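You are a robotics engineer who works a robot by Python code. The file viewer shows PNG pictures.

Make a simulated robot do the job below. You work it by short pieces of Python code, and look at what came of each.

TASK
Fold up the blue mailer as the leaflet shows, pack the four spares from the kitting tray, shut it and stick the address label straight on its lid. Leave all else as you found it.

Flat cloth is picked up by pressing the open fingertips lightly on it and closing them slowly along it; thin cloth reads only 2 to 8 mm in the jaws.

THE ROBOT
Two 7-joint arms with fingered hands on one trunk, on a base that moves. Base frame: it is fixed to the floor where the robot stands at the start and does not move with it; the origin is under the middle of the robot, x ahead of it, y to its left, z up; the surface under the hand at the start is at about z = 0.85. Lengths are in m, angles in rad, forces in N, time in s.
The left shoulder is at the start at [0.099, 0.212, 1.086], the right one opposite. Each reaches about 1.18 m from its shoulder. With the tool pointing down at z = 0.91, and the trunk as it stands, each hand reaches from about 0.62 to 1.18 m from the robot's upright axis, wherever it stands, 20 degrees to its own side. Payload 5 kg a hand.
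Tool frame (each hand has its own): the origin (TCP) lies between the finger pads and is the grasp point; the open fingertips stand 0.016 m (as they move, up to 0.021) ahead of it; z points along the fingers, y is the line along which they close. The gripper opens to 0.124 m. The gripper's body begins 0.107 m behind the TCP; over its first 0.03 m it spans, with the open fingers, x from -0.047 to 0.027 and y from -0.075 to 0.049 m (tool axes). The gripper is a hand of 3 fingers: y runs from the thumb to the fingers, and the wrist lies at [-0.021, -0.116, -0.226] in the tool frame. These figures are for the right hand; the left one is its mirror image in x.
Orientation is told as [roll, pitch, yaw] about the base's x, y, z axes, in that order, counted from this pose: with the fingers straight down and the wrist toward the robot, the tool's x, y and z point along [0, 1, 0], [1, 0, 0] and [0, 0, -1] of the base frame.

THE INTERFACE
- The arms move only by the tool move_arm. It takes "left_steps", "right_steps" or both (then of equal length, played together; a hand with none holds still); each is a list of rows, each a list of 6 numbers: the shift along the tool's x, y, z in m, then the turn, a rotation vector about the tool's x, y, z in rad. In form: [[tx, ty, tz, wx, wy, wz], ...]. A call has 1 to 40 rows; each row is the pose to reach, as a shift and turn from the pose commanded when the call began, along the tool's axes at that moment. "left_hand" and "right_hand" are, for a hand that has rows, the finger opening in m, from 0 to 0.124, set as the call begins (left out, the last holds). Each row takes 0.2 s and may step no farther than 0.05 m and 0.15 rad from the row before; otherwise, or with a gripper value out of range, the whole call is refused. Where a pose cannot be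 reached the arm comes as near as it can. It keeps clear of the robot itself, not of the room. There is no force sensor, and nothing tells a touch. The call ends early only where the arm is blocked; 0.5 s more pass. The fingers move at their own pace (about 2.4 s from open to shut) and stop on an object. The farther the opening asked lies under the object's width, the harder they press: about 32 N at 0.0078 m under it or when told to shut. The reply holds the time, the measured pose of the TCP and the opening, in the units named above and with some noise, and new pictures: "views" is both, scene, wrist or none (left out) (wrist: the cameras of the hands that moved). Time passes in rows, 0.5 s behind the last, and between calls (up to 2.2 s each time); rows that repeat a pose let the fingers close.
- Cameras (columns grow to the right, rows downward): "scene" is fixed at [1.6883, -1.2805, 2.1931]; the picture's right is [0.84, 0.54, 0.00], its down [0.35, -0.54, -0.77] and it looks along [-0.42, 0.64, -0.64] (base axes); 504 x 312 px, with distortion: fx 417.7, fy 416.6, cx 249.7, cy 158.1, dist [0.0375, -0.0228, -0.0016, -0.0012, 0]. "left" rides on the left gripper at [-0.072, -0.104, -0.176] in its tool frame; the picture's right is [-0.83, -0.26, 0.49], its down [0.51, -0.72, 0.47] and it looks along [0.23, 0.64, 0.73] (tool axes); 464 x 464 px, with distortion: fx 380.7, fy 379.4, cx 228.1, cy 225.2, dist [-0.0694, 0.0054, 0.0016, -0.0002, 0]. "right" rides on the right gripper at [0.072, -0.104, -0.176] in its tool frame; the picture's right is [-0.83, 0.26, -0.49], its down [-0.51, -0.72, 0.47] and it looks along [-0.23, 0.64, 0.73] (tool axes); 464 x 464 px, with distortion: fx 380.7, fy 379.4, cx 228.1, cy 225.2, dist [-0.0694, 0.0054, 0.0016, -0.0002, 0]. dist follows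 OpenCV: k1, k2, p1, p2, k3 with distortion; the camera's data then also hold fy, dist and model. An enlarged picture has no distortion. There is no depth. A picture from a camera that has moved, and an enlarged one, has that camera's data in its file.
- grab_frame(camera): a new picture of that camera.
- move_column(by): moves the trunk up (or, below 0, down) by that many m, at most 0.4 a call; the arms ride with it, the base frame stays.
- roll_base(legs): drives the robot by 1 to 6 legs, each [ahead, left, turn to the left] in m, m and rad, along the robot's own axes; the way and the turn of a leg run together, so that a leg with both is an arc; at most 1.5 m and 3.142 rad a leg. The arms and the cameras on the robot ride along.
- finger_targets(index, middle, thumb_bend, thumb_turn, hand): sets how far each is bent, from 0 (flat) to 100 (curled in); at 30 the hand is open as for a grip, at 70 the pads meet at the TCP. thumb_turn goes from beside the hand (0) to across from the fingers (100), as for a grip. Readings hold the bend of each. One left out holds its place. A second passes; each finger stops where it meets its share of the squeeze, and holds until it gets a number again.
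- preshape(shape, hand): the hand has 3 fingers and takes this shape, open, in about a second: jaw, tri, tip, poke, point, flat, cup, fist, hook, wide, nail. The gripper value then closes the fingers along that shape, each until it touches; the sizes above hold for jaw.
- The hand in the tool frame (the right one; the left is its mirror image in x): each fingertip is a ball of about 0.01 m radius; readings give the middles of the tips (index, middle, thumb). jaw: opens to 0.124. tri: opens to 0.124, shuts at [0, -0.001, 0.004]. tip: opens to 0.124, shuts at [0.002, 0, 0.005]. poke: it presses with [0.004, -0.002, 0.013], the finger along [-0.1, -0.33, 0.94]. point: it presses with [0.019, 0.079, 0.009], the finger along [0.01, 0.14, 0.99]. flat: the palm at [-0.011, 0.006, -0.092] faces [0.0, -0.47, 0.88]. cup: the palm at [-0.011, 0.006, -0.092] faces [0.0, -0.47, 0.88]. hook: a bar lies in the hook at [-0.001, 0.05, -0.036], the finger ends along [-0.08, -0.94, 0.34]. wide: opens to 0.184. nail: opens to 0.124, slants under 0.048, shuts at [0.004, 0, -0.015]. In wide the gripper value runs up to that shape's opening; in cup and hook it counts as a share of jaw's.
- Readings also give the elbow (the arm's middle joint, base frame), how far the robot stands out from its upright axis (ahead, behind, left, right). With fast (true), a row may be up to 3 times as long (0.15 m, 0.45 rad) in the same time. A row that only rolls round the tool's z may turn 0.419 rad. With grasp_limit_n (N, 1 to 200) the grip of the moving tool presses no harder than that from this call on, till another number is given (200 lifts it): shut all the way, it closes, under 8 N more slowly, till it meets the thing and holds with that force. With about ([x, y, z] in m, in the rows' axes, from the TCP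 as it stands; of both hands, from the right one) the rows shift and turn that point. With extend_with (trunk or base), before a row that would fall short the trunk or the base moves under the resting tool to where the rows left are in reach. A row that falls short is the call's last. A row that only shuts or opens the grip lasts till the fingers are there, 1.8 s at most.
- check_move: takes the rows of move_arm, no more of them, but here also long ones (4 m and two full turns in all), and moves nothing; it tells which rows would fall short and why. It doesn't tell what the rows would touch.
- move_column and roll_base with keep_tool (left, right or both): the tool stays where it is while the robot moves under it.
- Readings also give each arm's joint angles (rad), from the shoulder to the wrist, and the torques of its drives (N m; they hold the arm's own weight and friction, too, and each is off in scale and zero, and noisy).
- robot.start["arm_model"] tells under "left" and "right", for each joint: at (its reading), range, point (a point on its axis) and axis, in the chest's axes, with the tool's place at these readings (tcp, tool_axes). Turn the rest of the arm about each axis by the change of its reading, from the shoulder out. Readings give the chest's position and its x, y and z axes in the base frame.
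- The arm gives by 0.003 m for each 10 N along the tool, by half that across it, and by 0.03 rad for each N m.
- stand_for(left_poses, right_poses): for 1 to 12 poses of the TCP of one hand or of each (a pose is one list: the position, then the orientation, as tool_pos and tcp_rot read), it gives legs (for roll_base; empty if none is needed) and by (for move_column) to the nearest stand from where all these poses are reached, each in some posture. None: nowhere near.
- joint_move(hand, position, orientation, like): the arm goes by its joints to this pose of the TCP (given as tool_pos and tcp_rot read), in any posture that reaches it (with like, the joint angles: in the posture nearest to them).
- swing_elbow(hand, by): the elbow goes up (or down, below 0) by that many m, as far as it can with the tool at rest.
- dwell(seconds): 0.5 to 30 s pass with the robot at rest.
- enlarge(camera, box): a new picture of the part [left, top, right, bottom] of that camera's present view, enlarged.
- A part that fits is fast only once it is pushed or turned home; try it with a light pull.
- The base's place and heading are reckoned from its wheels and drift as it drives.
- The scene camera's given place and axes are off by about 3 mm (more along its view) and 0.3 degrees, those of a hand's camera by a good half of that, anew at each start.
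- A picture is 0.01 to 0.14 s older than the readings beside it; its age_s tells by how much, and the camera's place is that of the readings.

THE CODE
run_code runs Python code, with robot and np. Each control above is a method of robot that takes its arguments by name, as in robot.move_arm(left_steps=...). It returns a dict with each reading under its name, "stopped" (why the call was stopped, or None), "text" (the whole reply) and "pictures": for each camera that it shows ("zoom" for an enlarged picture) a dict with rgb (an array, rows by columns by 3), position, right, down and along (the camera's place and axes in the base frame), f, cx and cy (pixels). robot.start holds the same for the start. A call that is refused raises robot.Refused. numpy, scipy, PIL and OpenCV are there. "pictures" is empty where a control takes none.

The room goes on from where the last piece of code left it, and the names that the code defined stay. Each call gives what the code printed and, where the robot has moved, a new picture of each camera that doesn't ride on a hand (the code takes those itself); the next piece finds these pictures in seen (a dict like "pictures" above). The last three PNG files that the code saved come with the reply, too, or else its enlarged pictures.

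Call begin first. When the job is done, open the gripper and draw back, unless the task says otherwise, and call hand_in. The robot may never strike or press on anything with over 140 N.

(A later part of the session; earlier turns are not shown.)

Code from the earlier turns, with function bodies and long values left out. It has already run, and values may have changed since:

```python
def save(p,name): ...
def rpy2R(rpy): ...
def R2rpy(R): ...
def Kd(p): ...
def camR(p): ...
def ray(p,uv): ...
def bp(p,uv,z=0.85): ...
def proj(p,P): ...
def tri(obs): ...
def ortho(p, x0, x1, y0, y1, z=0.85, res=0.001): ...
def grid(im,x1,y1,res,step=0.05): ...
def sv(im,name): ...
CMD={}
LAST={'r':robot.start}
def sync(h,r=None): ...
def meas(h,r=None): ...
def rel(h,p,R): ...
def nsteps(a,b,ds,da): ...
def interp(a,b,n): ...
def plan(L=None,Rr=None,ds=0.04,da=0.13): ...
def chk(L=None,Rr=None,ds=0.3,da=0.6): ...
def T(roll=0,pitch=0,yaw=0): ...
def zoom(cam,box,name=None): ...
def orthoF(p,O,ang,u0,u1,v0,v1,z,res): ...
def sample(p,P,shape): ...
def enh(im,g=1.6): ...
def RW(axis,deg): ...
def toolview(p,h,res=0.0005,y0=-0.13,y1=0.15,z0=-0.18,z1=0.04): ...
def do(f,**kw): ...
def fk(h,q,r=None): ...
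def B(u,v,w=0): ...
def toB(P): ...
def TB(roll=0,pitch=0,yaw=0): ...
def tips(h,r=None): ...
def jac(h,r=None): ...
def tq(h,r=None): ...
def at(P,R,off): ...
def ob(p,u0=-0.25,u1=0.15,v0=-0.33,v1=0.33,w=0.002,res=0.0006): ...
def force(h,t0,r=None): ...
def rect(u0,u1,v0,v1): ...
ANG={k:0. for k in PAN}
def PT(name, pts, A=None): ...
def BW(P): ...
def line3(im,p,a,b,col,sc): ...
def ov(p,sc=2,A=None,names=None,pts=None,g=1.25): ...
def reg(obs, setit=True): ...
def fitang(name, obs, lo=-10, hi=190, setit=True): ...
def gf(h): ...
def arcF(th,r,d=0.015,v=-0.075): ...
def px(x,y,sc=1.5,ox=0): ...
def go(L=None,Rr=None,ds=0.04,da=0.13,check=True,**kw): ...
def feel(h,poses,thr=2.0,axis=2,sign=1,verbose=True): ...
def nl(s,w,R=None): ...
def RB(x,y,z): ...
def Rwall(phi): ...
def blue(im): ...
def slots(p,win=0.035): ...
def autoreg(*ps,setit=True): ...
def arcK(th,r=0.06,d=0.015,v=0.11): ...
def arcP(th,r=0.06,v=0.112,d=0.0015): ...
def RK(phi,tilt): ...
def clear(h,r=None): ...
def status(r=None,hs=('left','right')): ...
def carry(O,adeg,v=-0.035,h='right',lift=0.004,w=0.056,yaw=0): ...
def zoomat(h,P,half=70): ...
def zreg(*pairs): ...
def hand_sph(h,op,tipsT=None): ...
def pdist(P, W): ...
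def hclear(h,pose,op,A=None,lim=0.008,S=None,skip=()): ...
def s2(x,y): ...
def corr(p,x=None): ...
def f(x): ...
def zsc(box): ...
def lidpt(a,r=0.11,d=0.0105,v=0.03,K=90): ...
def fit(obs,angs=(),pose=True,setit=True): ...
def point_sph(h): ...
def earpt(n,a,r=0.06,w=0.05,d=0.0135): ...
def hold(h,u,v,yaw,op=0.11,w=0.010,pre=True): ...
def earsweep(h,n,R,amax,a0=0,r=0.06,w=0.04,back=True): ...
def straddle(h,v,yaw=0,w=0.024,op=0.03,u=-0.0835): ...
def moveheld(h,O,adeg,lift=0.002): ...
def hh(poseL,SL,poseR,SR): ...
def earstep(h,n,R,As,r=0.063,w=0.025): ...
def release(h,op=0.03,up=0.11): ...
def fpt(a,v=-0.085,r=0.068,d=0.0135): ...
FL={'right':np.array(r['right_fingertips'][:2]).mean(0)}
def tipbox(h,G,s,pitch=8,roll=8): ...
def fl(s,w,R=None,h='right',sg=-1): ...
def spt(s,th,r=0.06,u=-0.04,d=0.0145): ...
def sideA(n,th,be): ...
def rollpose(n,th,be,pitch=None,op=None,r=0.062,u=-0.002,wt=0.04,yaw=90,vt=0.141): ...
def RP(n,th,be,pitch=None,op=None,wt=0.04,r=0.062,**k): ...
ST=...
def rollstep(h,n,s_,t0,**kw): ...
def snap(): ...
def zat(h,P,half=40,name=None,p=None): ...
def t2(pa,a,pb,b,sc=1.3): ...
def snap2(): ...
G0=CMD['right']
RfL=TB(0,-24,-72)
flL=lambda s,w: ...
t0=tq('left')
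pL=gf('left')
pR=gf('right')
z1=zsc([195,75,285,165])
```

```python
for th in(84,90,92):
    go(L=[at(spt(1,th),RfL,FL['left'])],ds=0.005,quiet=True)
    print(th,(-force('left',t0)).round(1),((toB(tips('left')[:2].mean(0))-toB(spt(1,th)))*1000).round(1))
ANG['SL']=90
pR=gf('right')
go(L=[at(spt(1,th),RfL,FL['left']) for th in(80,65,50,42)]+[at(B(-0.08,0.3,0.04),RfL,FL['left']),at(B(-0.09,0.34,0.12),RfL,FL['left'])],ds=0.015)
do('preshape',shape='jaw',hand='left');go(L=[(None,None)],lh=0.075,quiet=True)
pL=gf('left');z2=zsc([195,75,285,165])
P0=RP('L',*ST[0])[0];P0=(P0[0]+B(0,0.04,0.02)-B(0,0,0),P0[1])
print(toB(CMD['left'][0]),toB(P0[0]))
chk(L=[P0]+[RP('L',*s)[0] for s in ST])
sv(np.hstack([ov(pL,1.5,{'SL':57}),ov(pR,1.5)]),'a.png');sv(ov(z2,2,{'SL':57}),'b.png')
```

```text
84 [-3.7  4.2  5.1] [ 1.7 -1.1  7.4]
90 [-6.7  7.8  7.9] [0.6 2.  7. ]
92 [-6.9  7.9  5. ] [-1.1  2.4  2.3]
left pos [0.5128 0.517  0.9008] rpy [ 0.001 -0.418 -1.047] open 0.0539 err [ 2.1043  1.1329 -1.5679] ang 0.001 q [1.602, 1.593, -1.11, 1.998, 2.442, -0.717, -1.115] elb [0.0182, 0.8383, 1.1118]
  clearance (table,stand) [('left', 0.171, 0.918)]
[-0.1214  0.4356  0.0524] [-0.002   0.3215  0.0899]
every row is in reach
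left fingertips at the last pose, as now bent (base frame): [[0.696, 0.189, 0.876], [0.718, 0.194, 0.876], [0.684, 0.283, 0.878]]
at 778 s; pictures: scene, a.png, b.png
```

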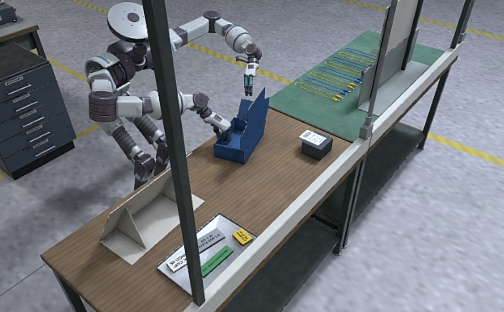

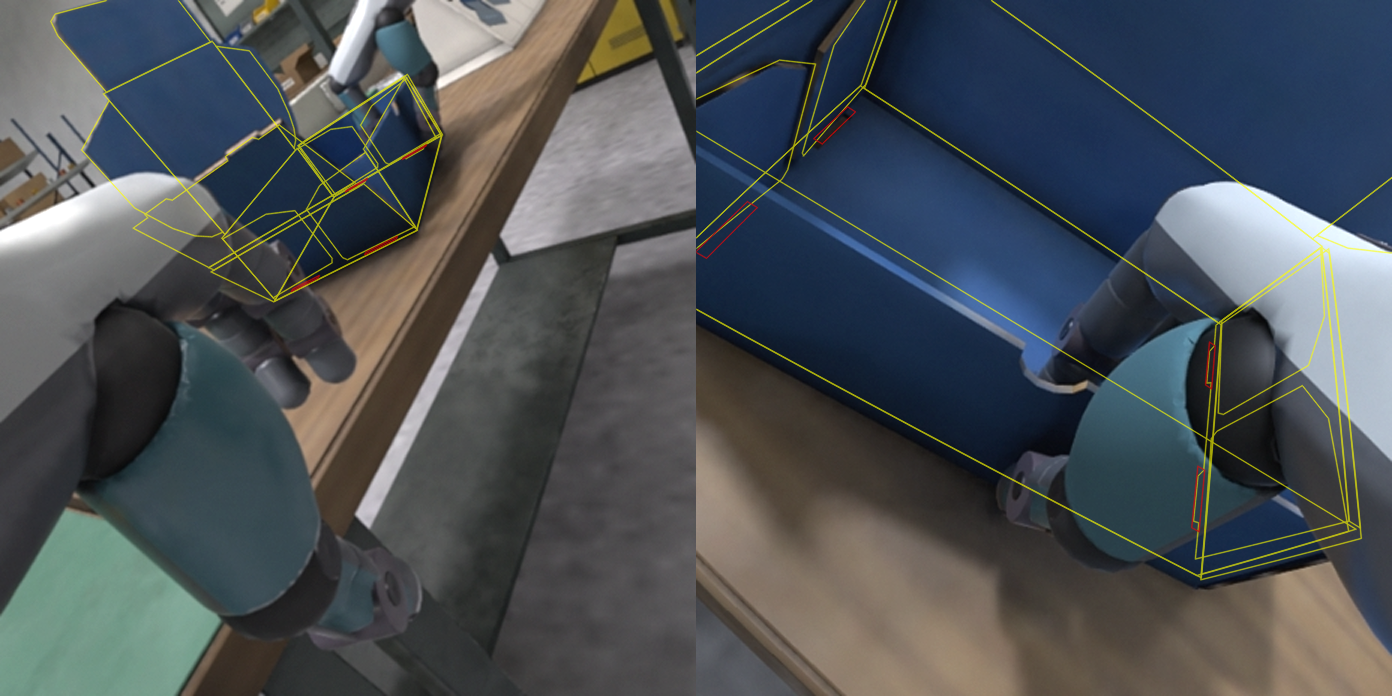

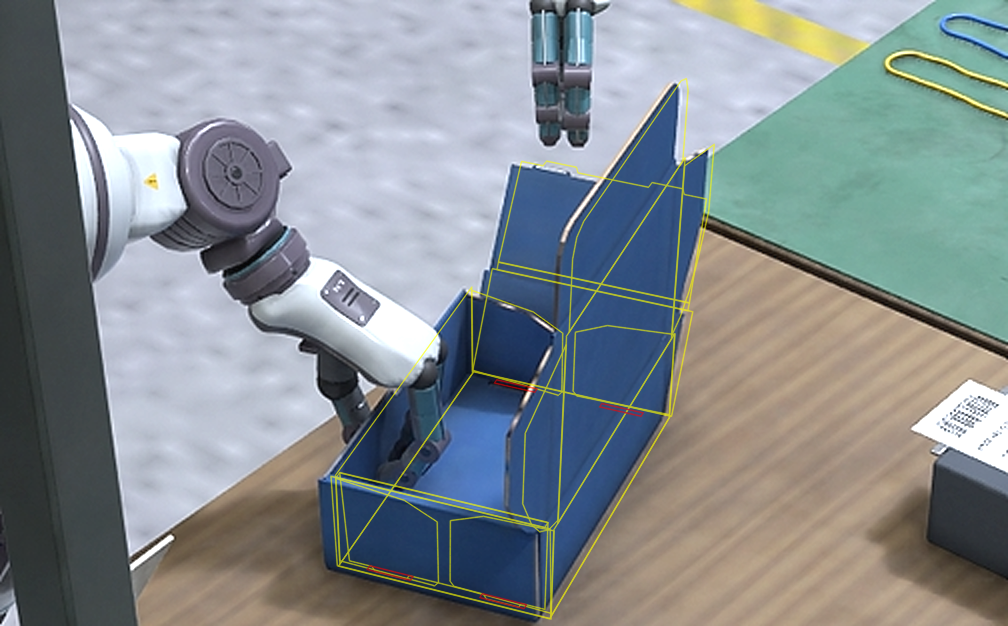

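```python
ANG['SL']=57
go(L=[P0],lh=0.075,ds=0.025)
t0=tq('left')
for s_ in ST[:6]:
    r=rollstep('left','L',s_,t0)
    if r['stopped']:break
status(hs=('left',))
A=sideA('L',90,50)
pL=gf('left');pR=gf('right');z1=zsc([195,75,285,165])
sv(np.hstack([ov(p,1.5,A) for p in(pL,pR)]),'a.png');sv(ov(z1,2,A),'b.png')
```

```text
left pos [0.6528 0.4289 0.9397] rpy [ 0.005 -0.627 -1.368] open 0.0754 err [ 1.6006 -0.1619 -0.1601] ang 0.006 q [1.766, 1.145, -1.121, 1.564, 2.585, -1.042, -1.312] elb [0.2066, 0.7811, 1.031]
  clearance (table,stand) [('left', 0.122, 0.84)]
(54, -22) F [-1.5  0.6 -1.1] err [ 1.4 -0.3 -1.2] op 0.075/0.075 [0.239 0.092 0.24  0.092 0.318 0.037] [0.102, 0.8]
(54, -6) F [-1.7  1.8 -1. ] err [ 1.3 -0.5 -1.5] op 0.075/0.075 [0.23  0.108 0.231 0.108 0.308 0.053] [0.116, 0.792]
(66, 10) F [-4.7  4.1 -2.1] err [ 1.7  0.4 -1.4] op 0.075/0.075 [0.191 0.137 0.191 0.137 0.269 0.082] [0.144, 0.754]
(78, 24) F [-5.5  5.7 -1.3] err [-0.2 -1.4 -1.7] op 0.075/0.075 [0.144 0.149 0.144 0.149 0.22  0.092] [0.151, 0.71]
(90, 36) F [-6.2  9.8 -3. ] err [ 1.5 -0.4 -1.2] op 0.075/0.075 [0.1   0.146 0.1   0.146 0.175 0.087] [0.144, 0.667]
(90, 50) F [-7.5  9.2 -2.2] err [ 1.4  0.1 -0.7] op 0.075/0.076 [0.085 0.139 0.086 0.138 0.16  0.078] [0.133, 0.654]
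left pos [0.6932 0.2379 0.9621] rpy [ 0.005 -0.695 -1.369] open 0.0764 err [ 1.3508  0.0805 -0.7427] ang 0.007 q [1.847, 0.901, -1.19, 1.621, 2.47, -0.775, -1.145] elb [0.3016, 0.7143, 1.0142]
  clearance (table,stand) [('left', 0.133, 0.654)]
at 789 s; pictures: scene, a.png, b.png
```

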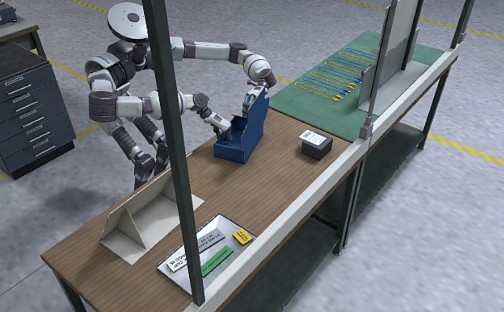

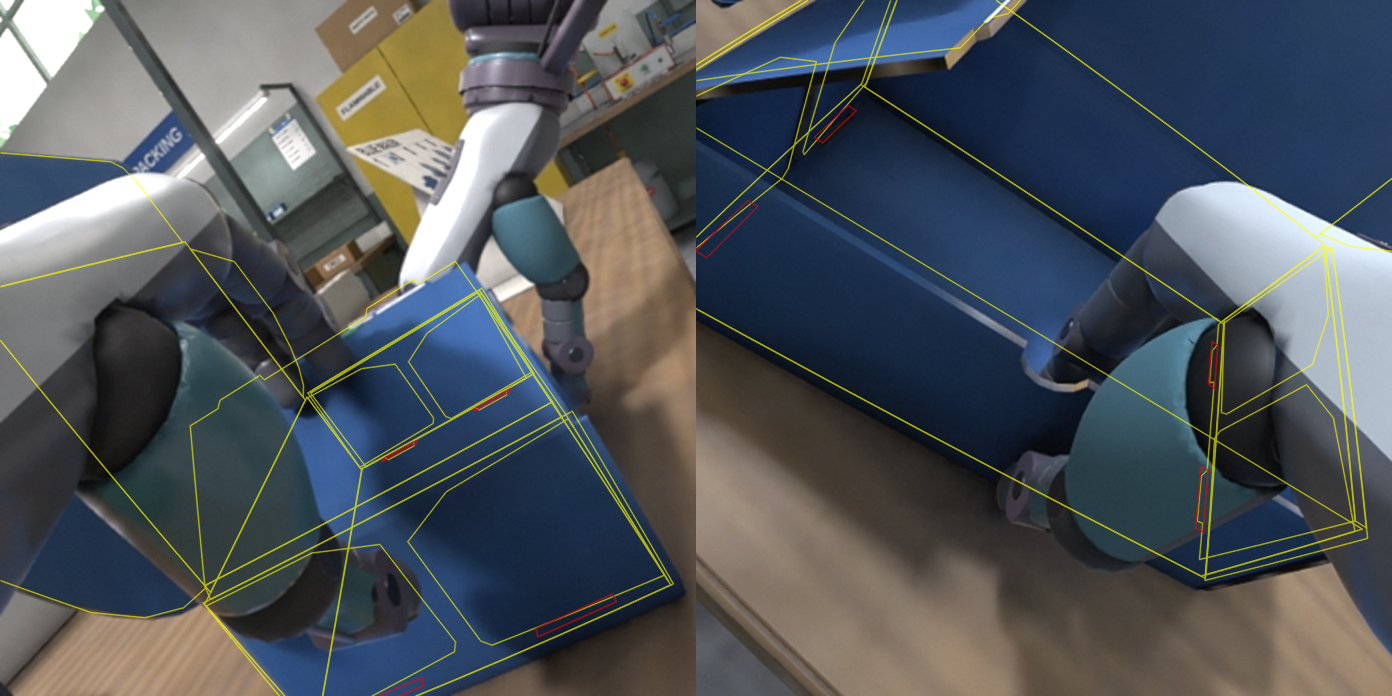

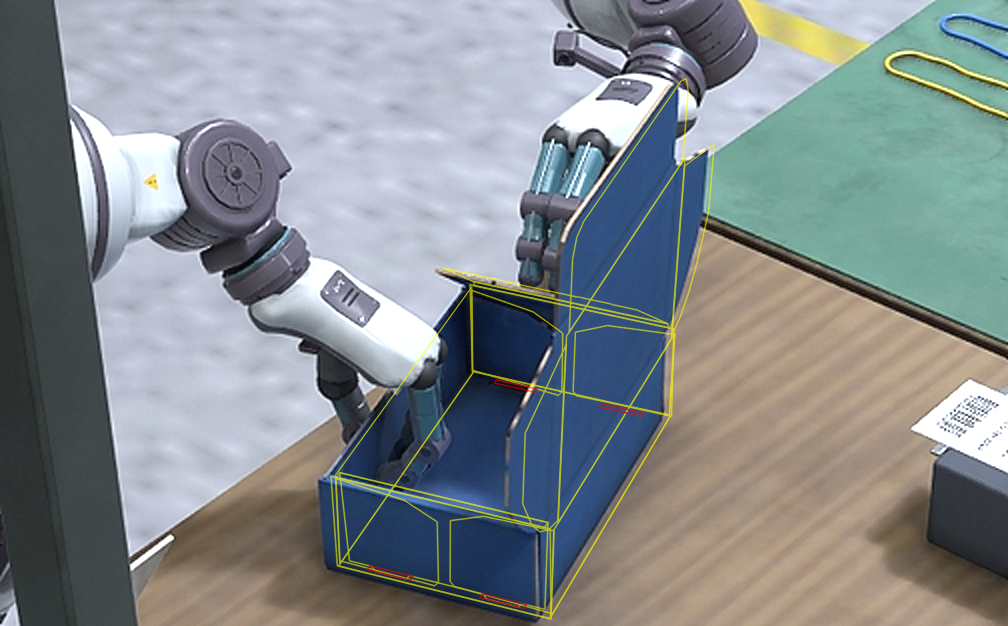

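```python
t0=tq('left')
for s_ in ST[6:12]:
    r=rollstep('left','L',s_,t0,vt=0.142)
    if r['stopped']:break
A=sideA('L',90,135)
pL=gf('left');pR=gf('right');z1=zsc([195,75,285,165])
sv(np.hstack([ov(p,1.5,A) for p in(pL,pR)]),'a.png');sv(ov(z1,2,A),'b.png')
```

```text
(90, 62) F [ 4.9 -2.8 -0.8] err [ 0.2 -1.4 -1.1] op 0.071/0.071 [0.073 0.13  0.077 0.129 0.142 0.063] [0.102, 0.645]
(90, 75) F [ 0.5 -0.8 -0.3] err [ 2.   0.1 -2.1] op 0.071/0.072 [0.068 0.115 0.068 0.116 0.142 0.061] [0.124, 0.629]
(90, 90) F [-1.5  1.  -1. ] err [ 0.5 -1.6 -0.6] op 0.070/0.070 [0.06  0.101 0.061 0.102 0.14  0.059] [0.14, 0.61]
(90, 105) F [-4.4  2.7 -2.2] err [ 0.8 -0.2 -2. ] op 0.066/0.067 [0.059 0.084 0.06  0.085 0.143 0.054] [0.147, 0.593]
(90, 120) F [-7.4  7.7  0. ] err [ 0.8 -0.  -0.7] op 0.060/0.057 [0.066 0.067 0.063 0.068 0.14  0.048] [0.151, 0.581]
(90, 135) F [-9.6  9.3  2.1] err [ 1.2 -1.   1.7] op 0.051/0.049 [0.072 0.055 0.071 0.055 0.138 0.045] [0.153, 0.569]
at 795 s; pictures: scene, a.png, b.png
```

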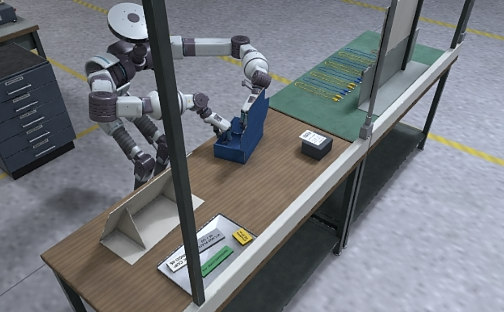

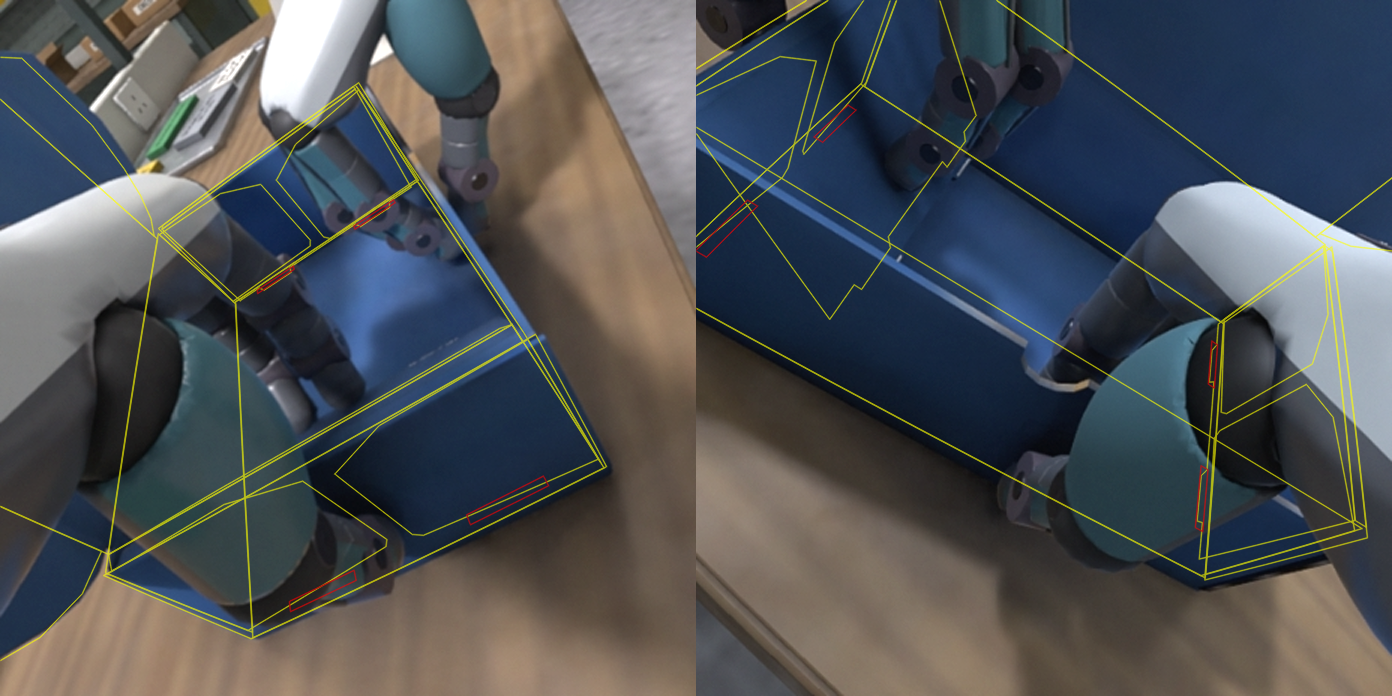

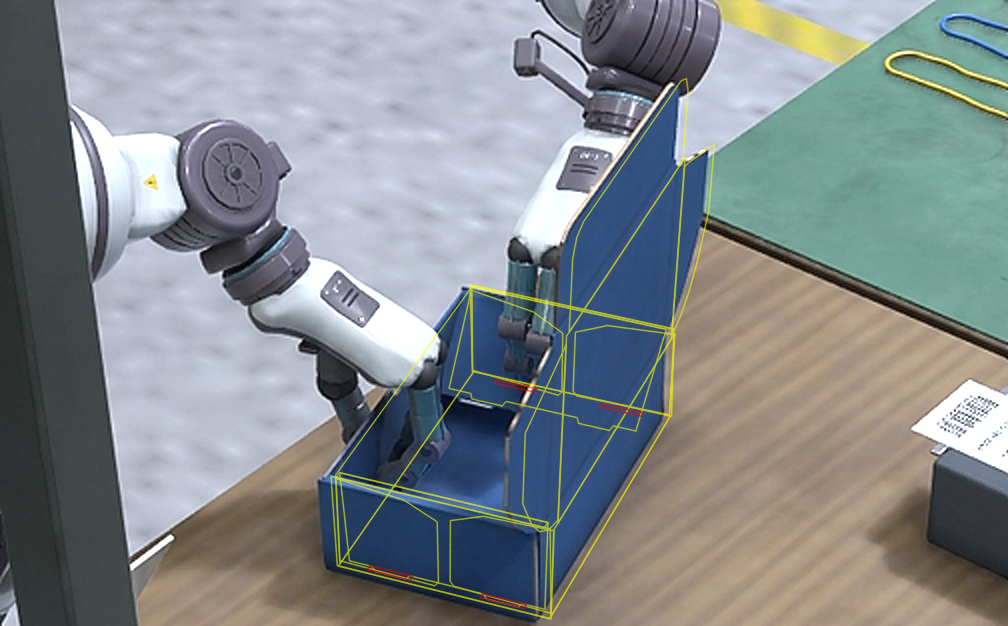

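```python
t0=tq('left')
for s_,u in[((90,148,None,None,.036,.059),0.006),((90,160,None,None,.029,.060),0.013),((90,170,None,None,.025,.061),0.018),((90,180,None,None,.024,.061),0.018)]:
    r=rollstep('left','L',s_,t0,vt=0.142,u=u)
    if r['stopped']:break
go(L=[(None,None)],lh=0.010,quiet=True);robot.dwell(seconds=1.5);go(L=[(None,None)]);print(toB(tips('left')))
ANG.update(SL=90,pL=90,IL=90)
pL=gf('left');pR=gf('right');zt=zat('right',B(0.044,0.122,0.003),38)
sv(np.hstack([ov(p,1.3) for p in(pL,pR)]+[ov(zt,1.3,names=[],g=1.6)]),'a.png')
```

```text
(90, 148) F [-3.3  1.7 -0.5] err [-0.4  0.  -0.2] op 0.042/0.040 [0.086 0.044 0.083 0.043 0.137 0.038] [0.149, 0.567]
(90, 160) F [-6.8  1.5  3. ] err [-0.4  0.2  2.8] op 0.032/0.030 [0.094 0.037 0.092 0.037 0.134 0.035] [0.145, 0.567]
(90, 170) F [-11.3  -6.9  10. ] err [-2.4 -3.7  6.8] op 0.023/0.027 [0.096 0.035 0.094 0.035 0.134 0.034] [0.146, 0.563]
(90, 180) F [ -8.4 -16.   14.4] err [-2.3 -8.2 10.1] op 0.013/0.026 [0.096 0.035 0.095 0.035 0.134 0.036] [0.152, 0.557]
left pos [0.7094 0.2331 0.8882] rpy [ 0.002 -0.018 -1.37 ] open 0.0256 err [-2.1657 -8.1554 10.2   ] ang 0.020 q [2.168, 0.716, -1.548, 1.517, 1.957, -1.035, -0.681] elb [0.3773, 0.65, 1.1009]
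  clearance (table,stand) [('left', 0.153, 0.557)]
[[0.0044 0.0963 0.035 ]
 [0.0294 0.0947 0.0352]
 [0.0122 0.1343 0.0358]]
at 801 s; pictures: scene, a.png
```

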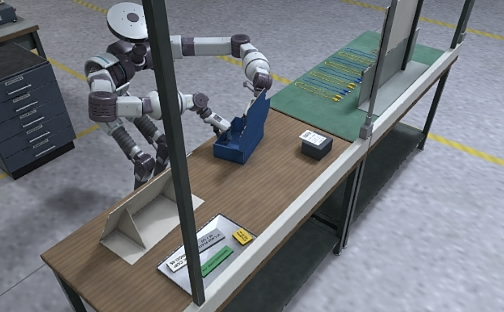

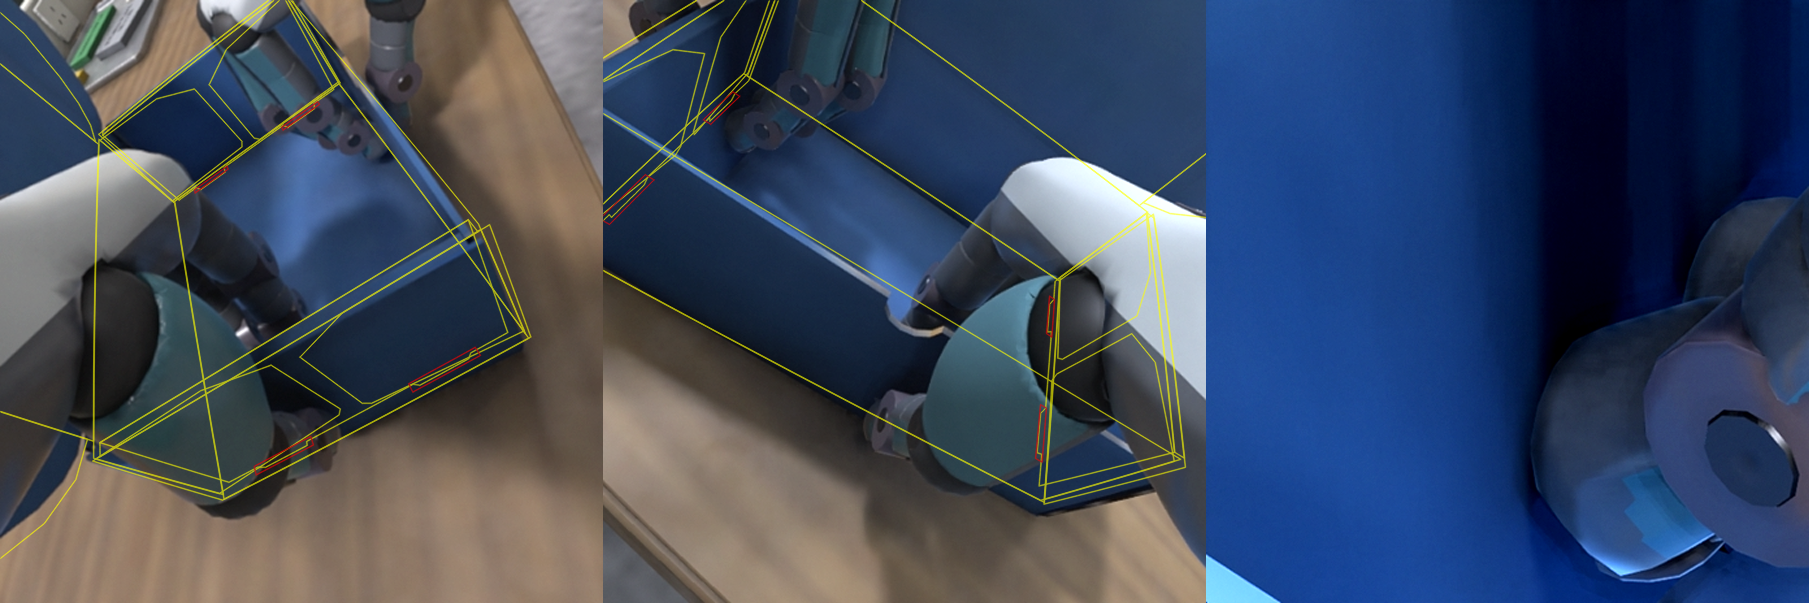

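```python
q=toB(CMD['left'][0]);print(q)
t0=tq('left')
for w,v in((0.036,0.121),(0.041,0.122)):
    go(L=[(B(0.015,v,w),TB(0,0,-90))],ds=0.003,quiet=True)
    robot.dwell(seconds=1);r=go(L=[(None,None)],quiet=True)
    print(r['left_opening'],toB(tips('left'))[:,1:].ravel(),((meas('left')[0]-CMD['left'][0])*1000).round(1))
pL=gf('left');pR=gf('right');z1=zsc([215,105,265,155])
sv(np.hstack([ov(p,1.3) for p in(pL,pR)]+[ov(z1,1.3,names=[],g=1.5)[:603]]) if False else np.hstack([ov(p,1.3) for p in(pL,pR)]),'a.png');sv(ov(z1,2,names=[],g=1.5),'b.png')
```

```text
[0.018  0.1252 0.028 ]
0.0249 [0.0969 0.0349 0.0959 0.0364 0.1344 0.0362] [-0.5 -3.8  2.6]
0.023 [0.1008 0.035  0.0991 0.0358 0.1352 0.0358] [-0.  -2.8 -3.1]
at 806 s; pictures: scene, a.png, b.png
```

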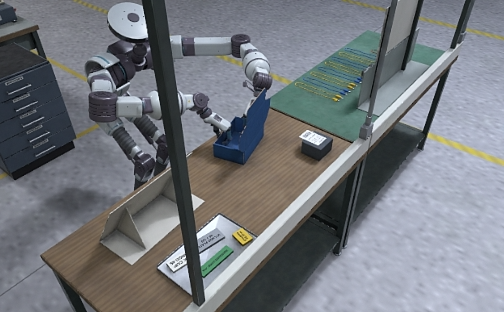

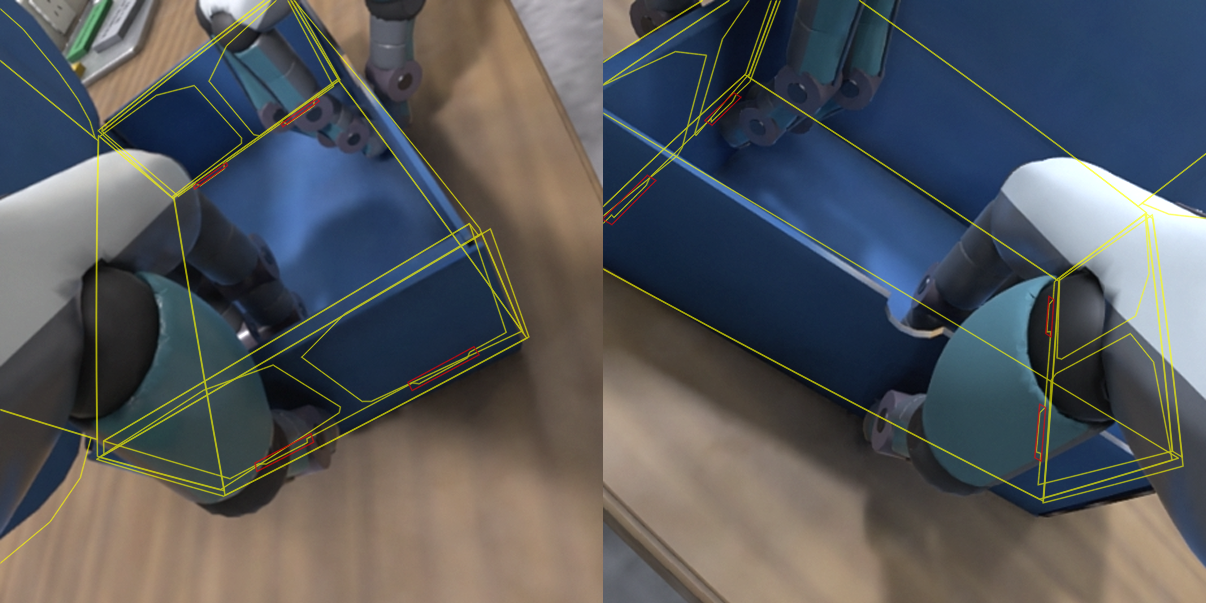

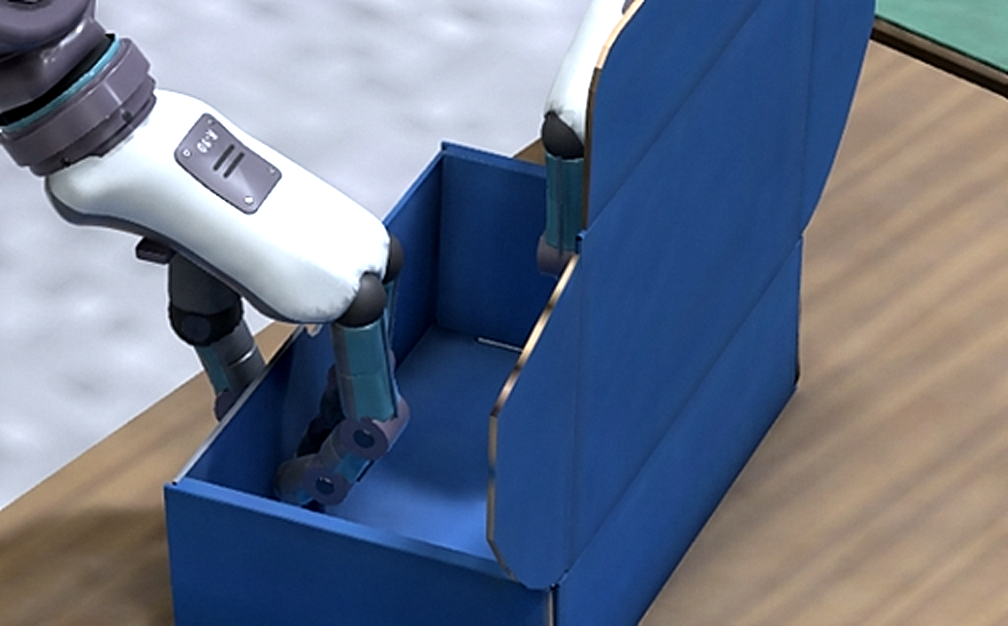

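```python
for pt,w,v in((-4,0.042,0.122),(-8,0.043,0.123)):
    go(L=[(B(0.015,v,w),TB(0,pt,-90))],ds=0.003,da=0.03,quiet=True)
    robot.dwell(seconds=1);r=go(L=[(None,None)],quiet=True)
    print(r['left_opening'],toB(tips('left'))[:,1:].ravel(),((meas('left')[0]-CMD['left'][0])*1000).round(1))
pL=gf('left');pR=gf('right');z1=zsc([225,115,255,145])
sv(np.hstack([ov(p,1.3) for p in(pL,pR)]),'a.png');sv(ov(z1,2,names=[],g=1.5),'b.png')
```

```text
0.0103 [0.11   0.0358 0.107  0.0363 0.1339 0.0345] [ 1.7  0.9 -2.9]
0.0093 [0.1061 0.0381 0.1055 0.0386 0.1338 0.0371] [ 2.  -0.7 -1.6]
at 812 s; pictures: scene, a.png, b.png
```

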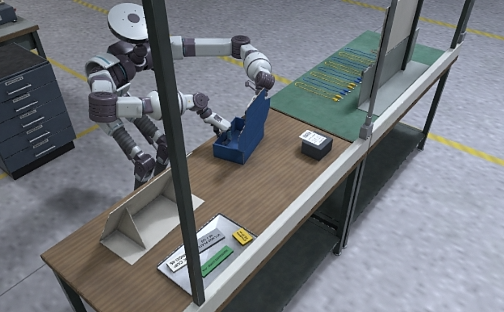

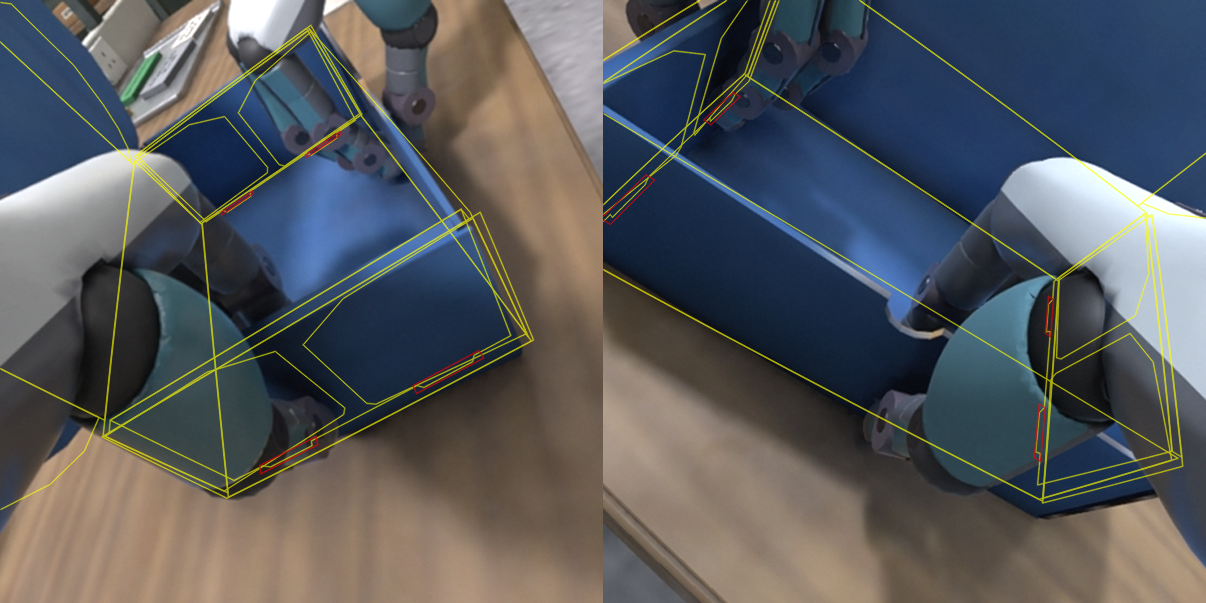

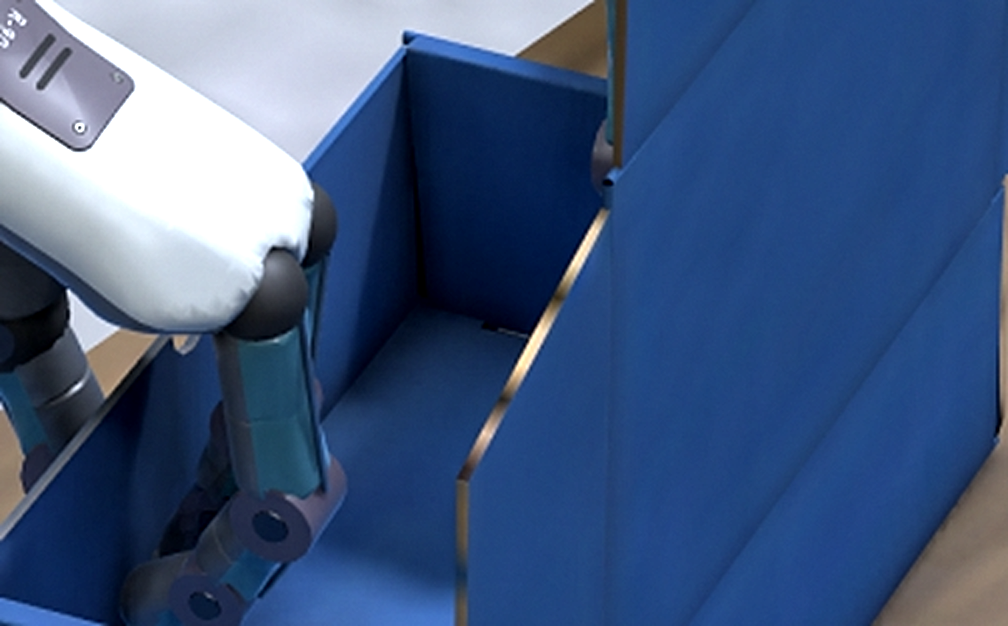

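```python
go(L=[(B(0.016,0.122,0.038),TB(0,0,-90))],ds=0.003,da=0.03,quiet=True)
go(Rr=[(G0[0],None)],ds=0.005,quiet=True)
release('right',0.035,0.11)
go(Rr=[(B(-0.04,-0.02,0.15),TB(0,-10,70))],ds=0.025,quiet=True)
do('preshape',shape='poke',hand='right');robot.dwell(seconds=1)
go(Rr=[(None,None)],quiet=True)
KTR=(tips('right')[0]-meas('right')[0])@meas('right')[1];print(KTR)
RpR=TB(-0,-24,90)
go(Rr=[at(B(-0.058,0.085,0.125),RpR,KTR)],ds=0.02,da=0.08)
zl=zat('left',B(-0.08,0.122,0.083),38);zr=zat('right',B(-0.08,0.122,0.083),38);zt=zat('right',B(-0.04,0.122,0.003),38)
sv(np.hstack([ov(z,1.3,names=[],g=1.6) for z in (zl,zr,zt)]),'a.png')
pL=gf('left');pR=gf('right');sv(np.hstack([ov(p,1.5) for p in(pL,pR)]),'b.png');print(toB(tips('left')),toB(tips('right'))[0])
```

```text
[0.0022 0.0143 0.0068]
right pos [0.6503 0.1702 0.9767] rpy [-0.004 -0.423  1.778] open 0.0 err [-0.738  -0.8575  1.3042] ang 0.007 q [2.103, 0.649, -1.389, 1.503, 2.41, -1.096, -1.112] elb [0.3942, -0.3227, 1.0793]
  clearance (table,stand) [('right', 0.181, 0.157)]
[[0.0107 0.1067 0.032 ]
 [0.0353 0.1058 0.0313]
 [0.0196 0.1376 0.0319]] [-0.0588  0.0843  0.1264]
at 825 s; pictures: scene, a.png, b.png
```

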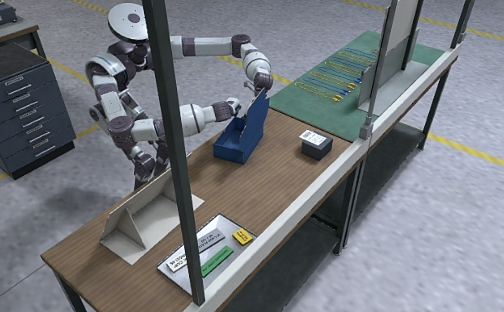

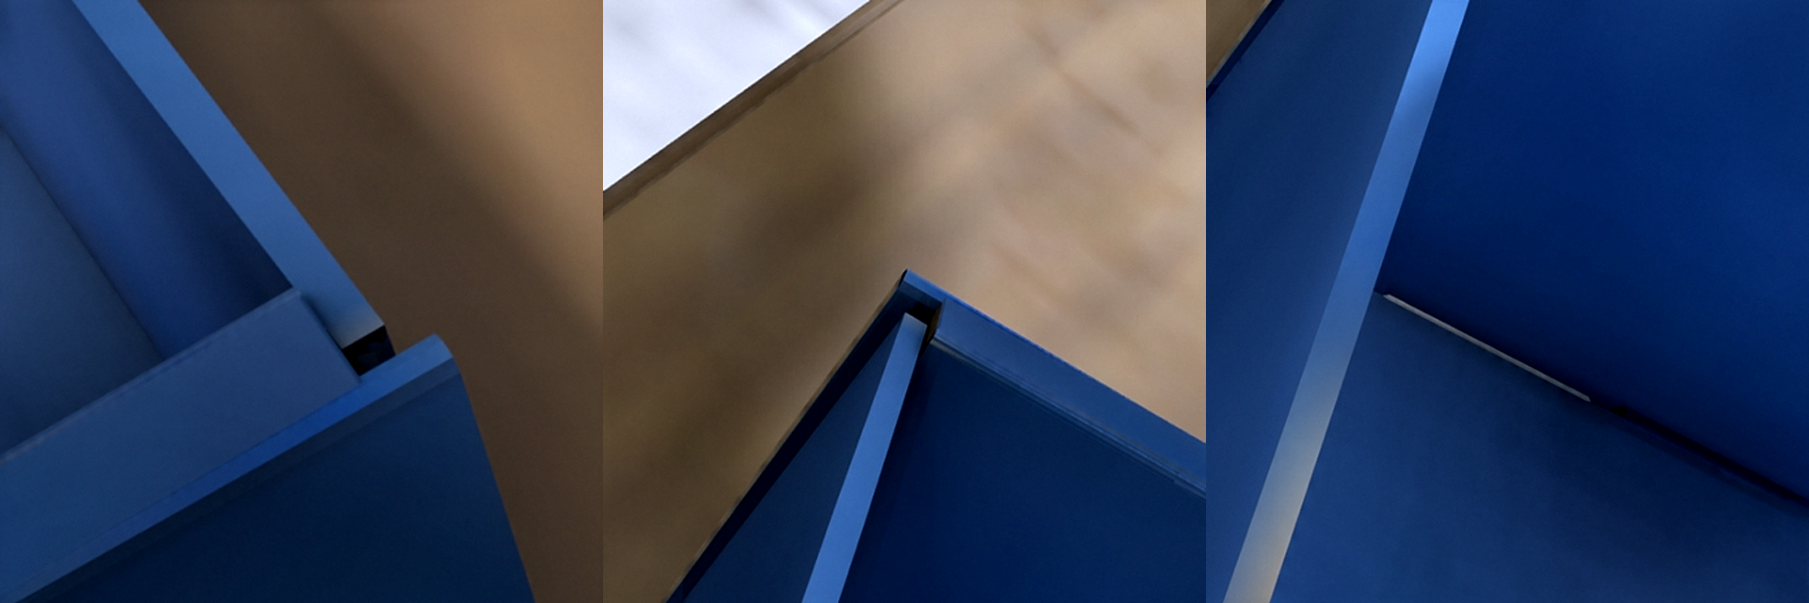

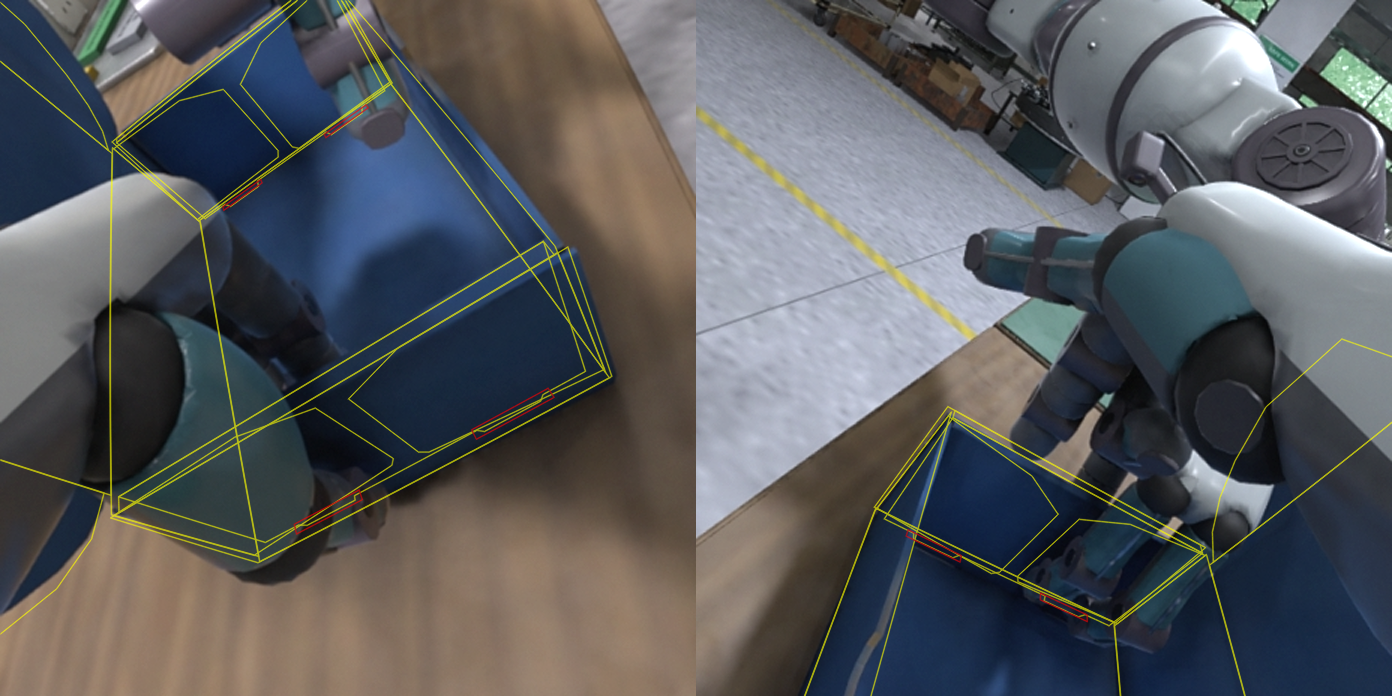

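```python
for n,a,b in [('Fout',(384,325),(302,313)),('Fin',(342,348),(324,324)),('spine in',(297,288),(330,342)),('outer',(436,335),(303,270))]:
    P,d=t2(zl,a,zr,b);print(n,toB(P),round(d*1000,1))
print(toB(tips('right')),LAST['r']['right_bend'])
KTR=(tips('right')[0]-meas('right')[0])@meas('right')[1];print(KTR)
go(Rr=[at(B(-0.058,0.1205,0.106),RpR,KTR)],ds=0.008,quiet=True)
print(toB(tips('right'))[0])
pL=gf('left');pR=gf('right');sv(np.hstack([ov(p,2,names=['SL','IL'],pts=tips('right')[:1]) for p in(pL,pR)]),'b.png')
```

```text
Fout [-0.0814  0.1237  0.0809] 4.1
Fin [-0.079   0.1236  0.081 ] 4.0
spine in [-0.0787  0.1196  0.0825] 4.3
outer [-0.0828  0.1273  0.0825] 3.8
[[-0.0588  0.0843  0.1264]
 [-0.0435  0.0414  0.1761]
 [-0.1076  0.0954  0.1787]] [62.0, 93.0, 0.0, 9.0]
[0.0022 0.0143 0.0068]
[-0.0581  0.1205  0.1054]
at 827 s; pictures: scene, b.png
```

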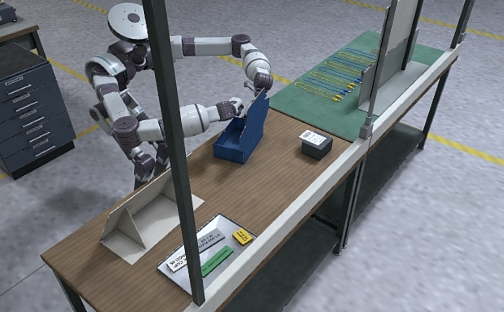

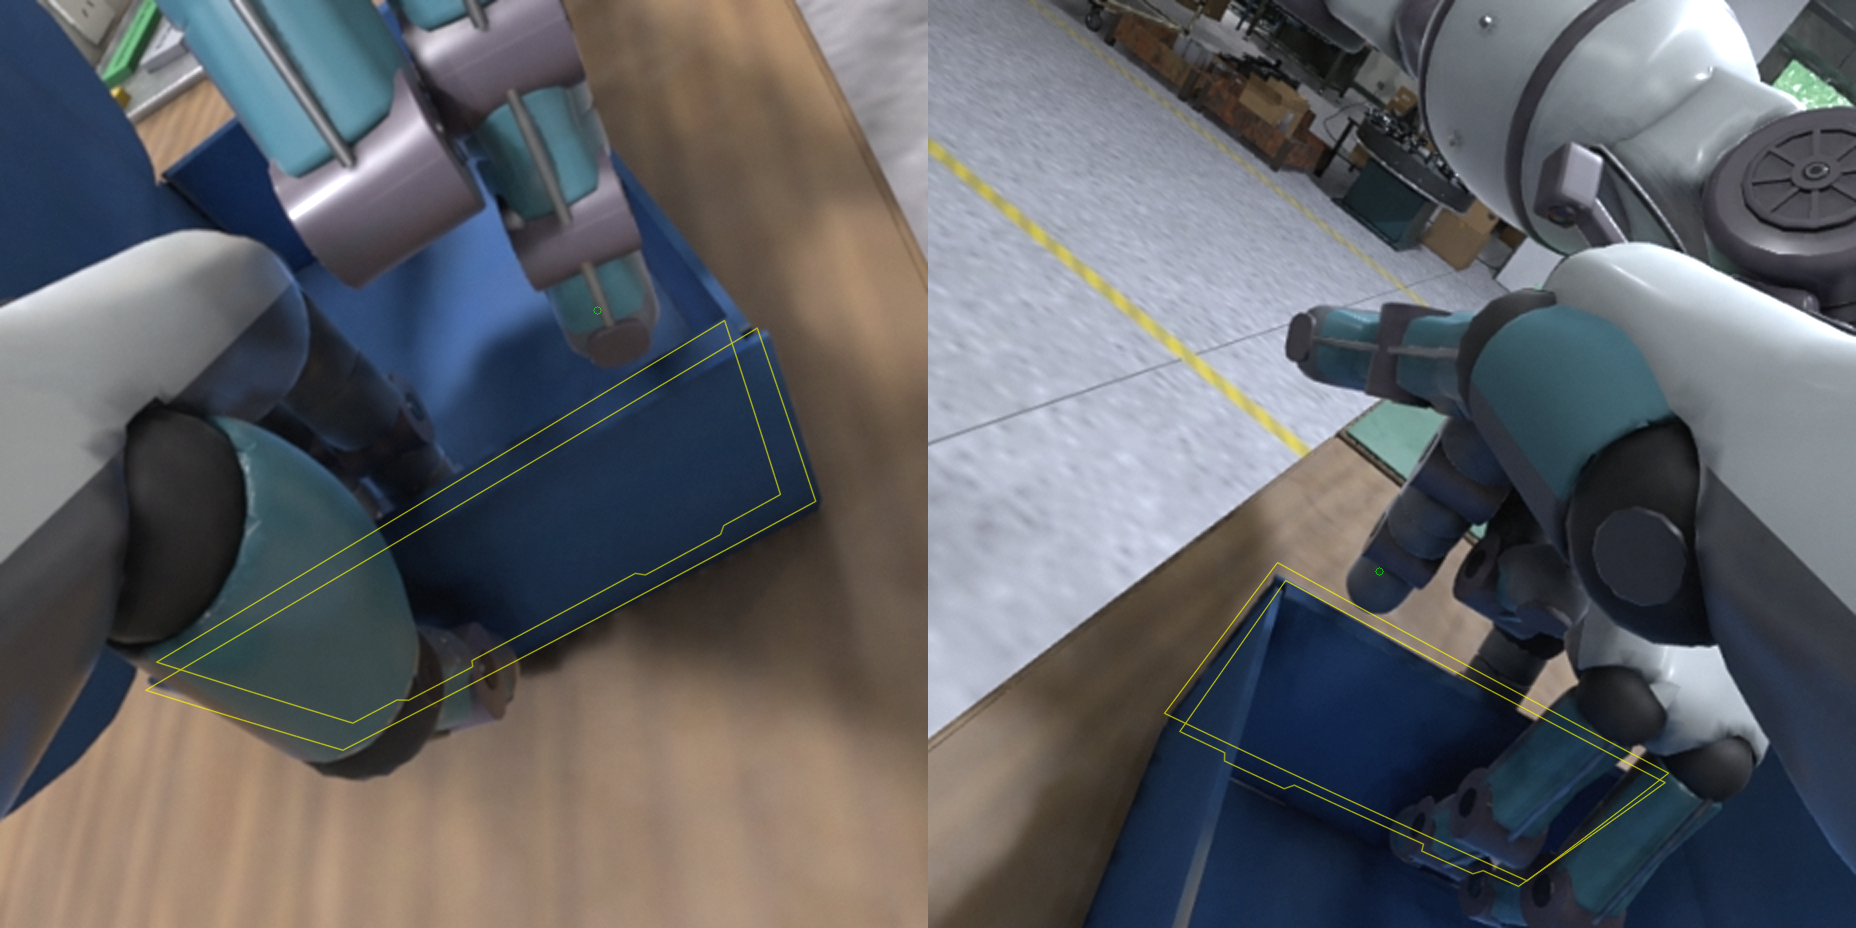

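```python
tr=tq('right');ims=[];ims2=[]
def snap3():
    ims.append(zat('right',B(-0.04,0.120,0.0),38)['rgb']);ims2.append(zat('left',B(-0.068,0.122,0.085),45)['rgb'])
for w in (0.096,0.090,0.083):
    go(Rr=[at(B(-0.058,0.1205,w),RpR,KTR)],ds=0.003,quiet=True)
    print(w,toB(tips('right'))[0],'F',(-force('right',tr)).round(1),((meas('right')[0]-CMD['right'][0])*1000).round(1))
snap3()
go(L=[(None,None)],lh=0.045,quiet=True);robot.dwell(seconds=1.5);snap3()
go(Rr=[at(B(-0.058,0.1205,0.108),RpR,KTR)],ds=0.005,quiet=True);robot.dwell(seconds=2);snap3()
sv(enh(np.vstack([np.hstack(ims),np.hstack(ims2)]).astype(np.uint8),1.6),'a.png')
```

```text
0.096 [-0.0569  0.1202  0.0978] F [ 2.3  0.3 -2. ] [ 1.1 -0.1  1.8]
0.09 [-0.0579  0.1189  0.091 ] F [0.3 0.1 5.5] [0.3 0.4 1.8]
0.083 [-0.0576  0.1162  0.0919] F [ 0.4  2.6 17. ] [ 0.2  1.1 10.2]
at 837 s; pictures: scene, a.png
```

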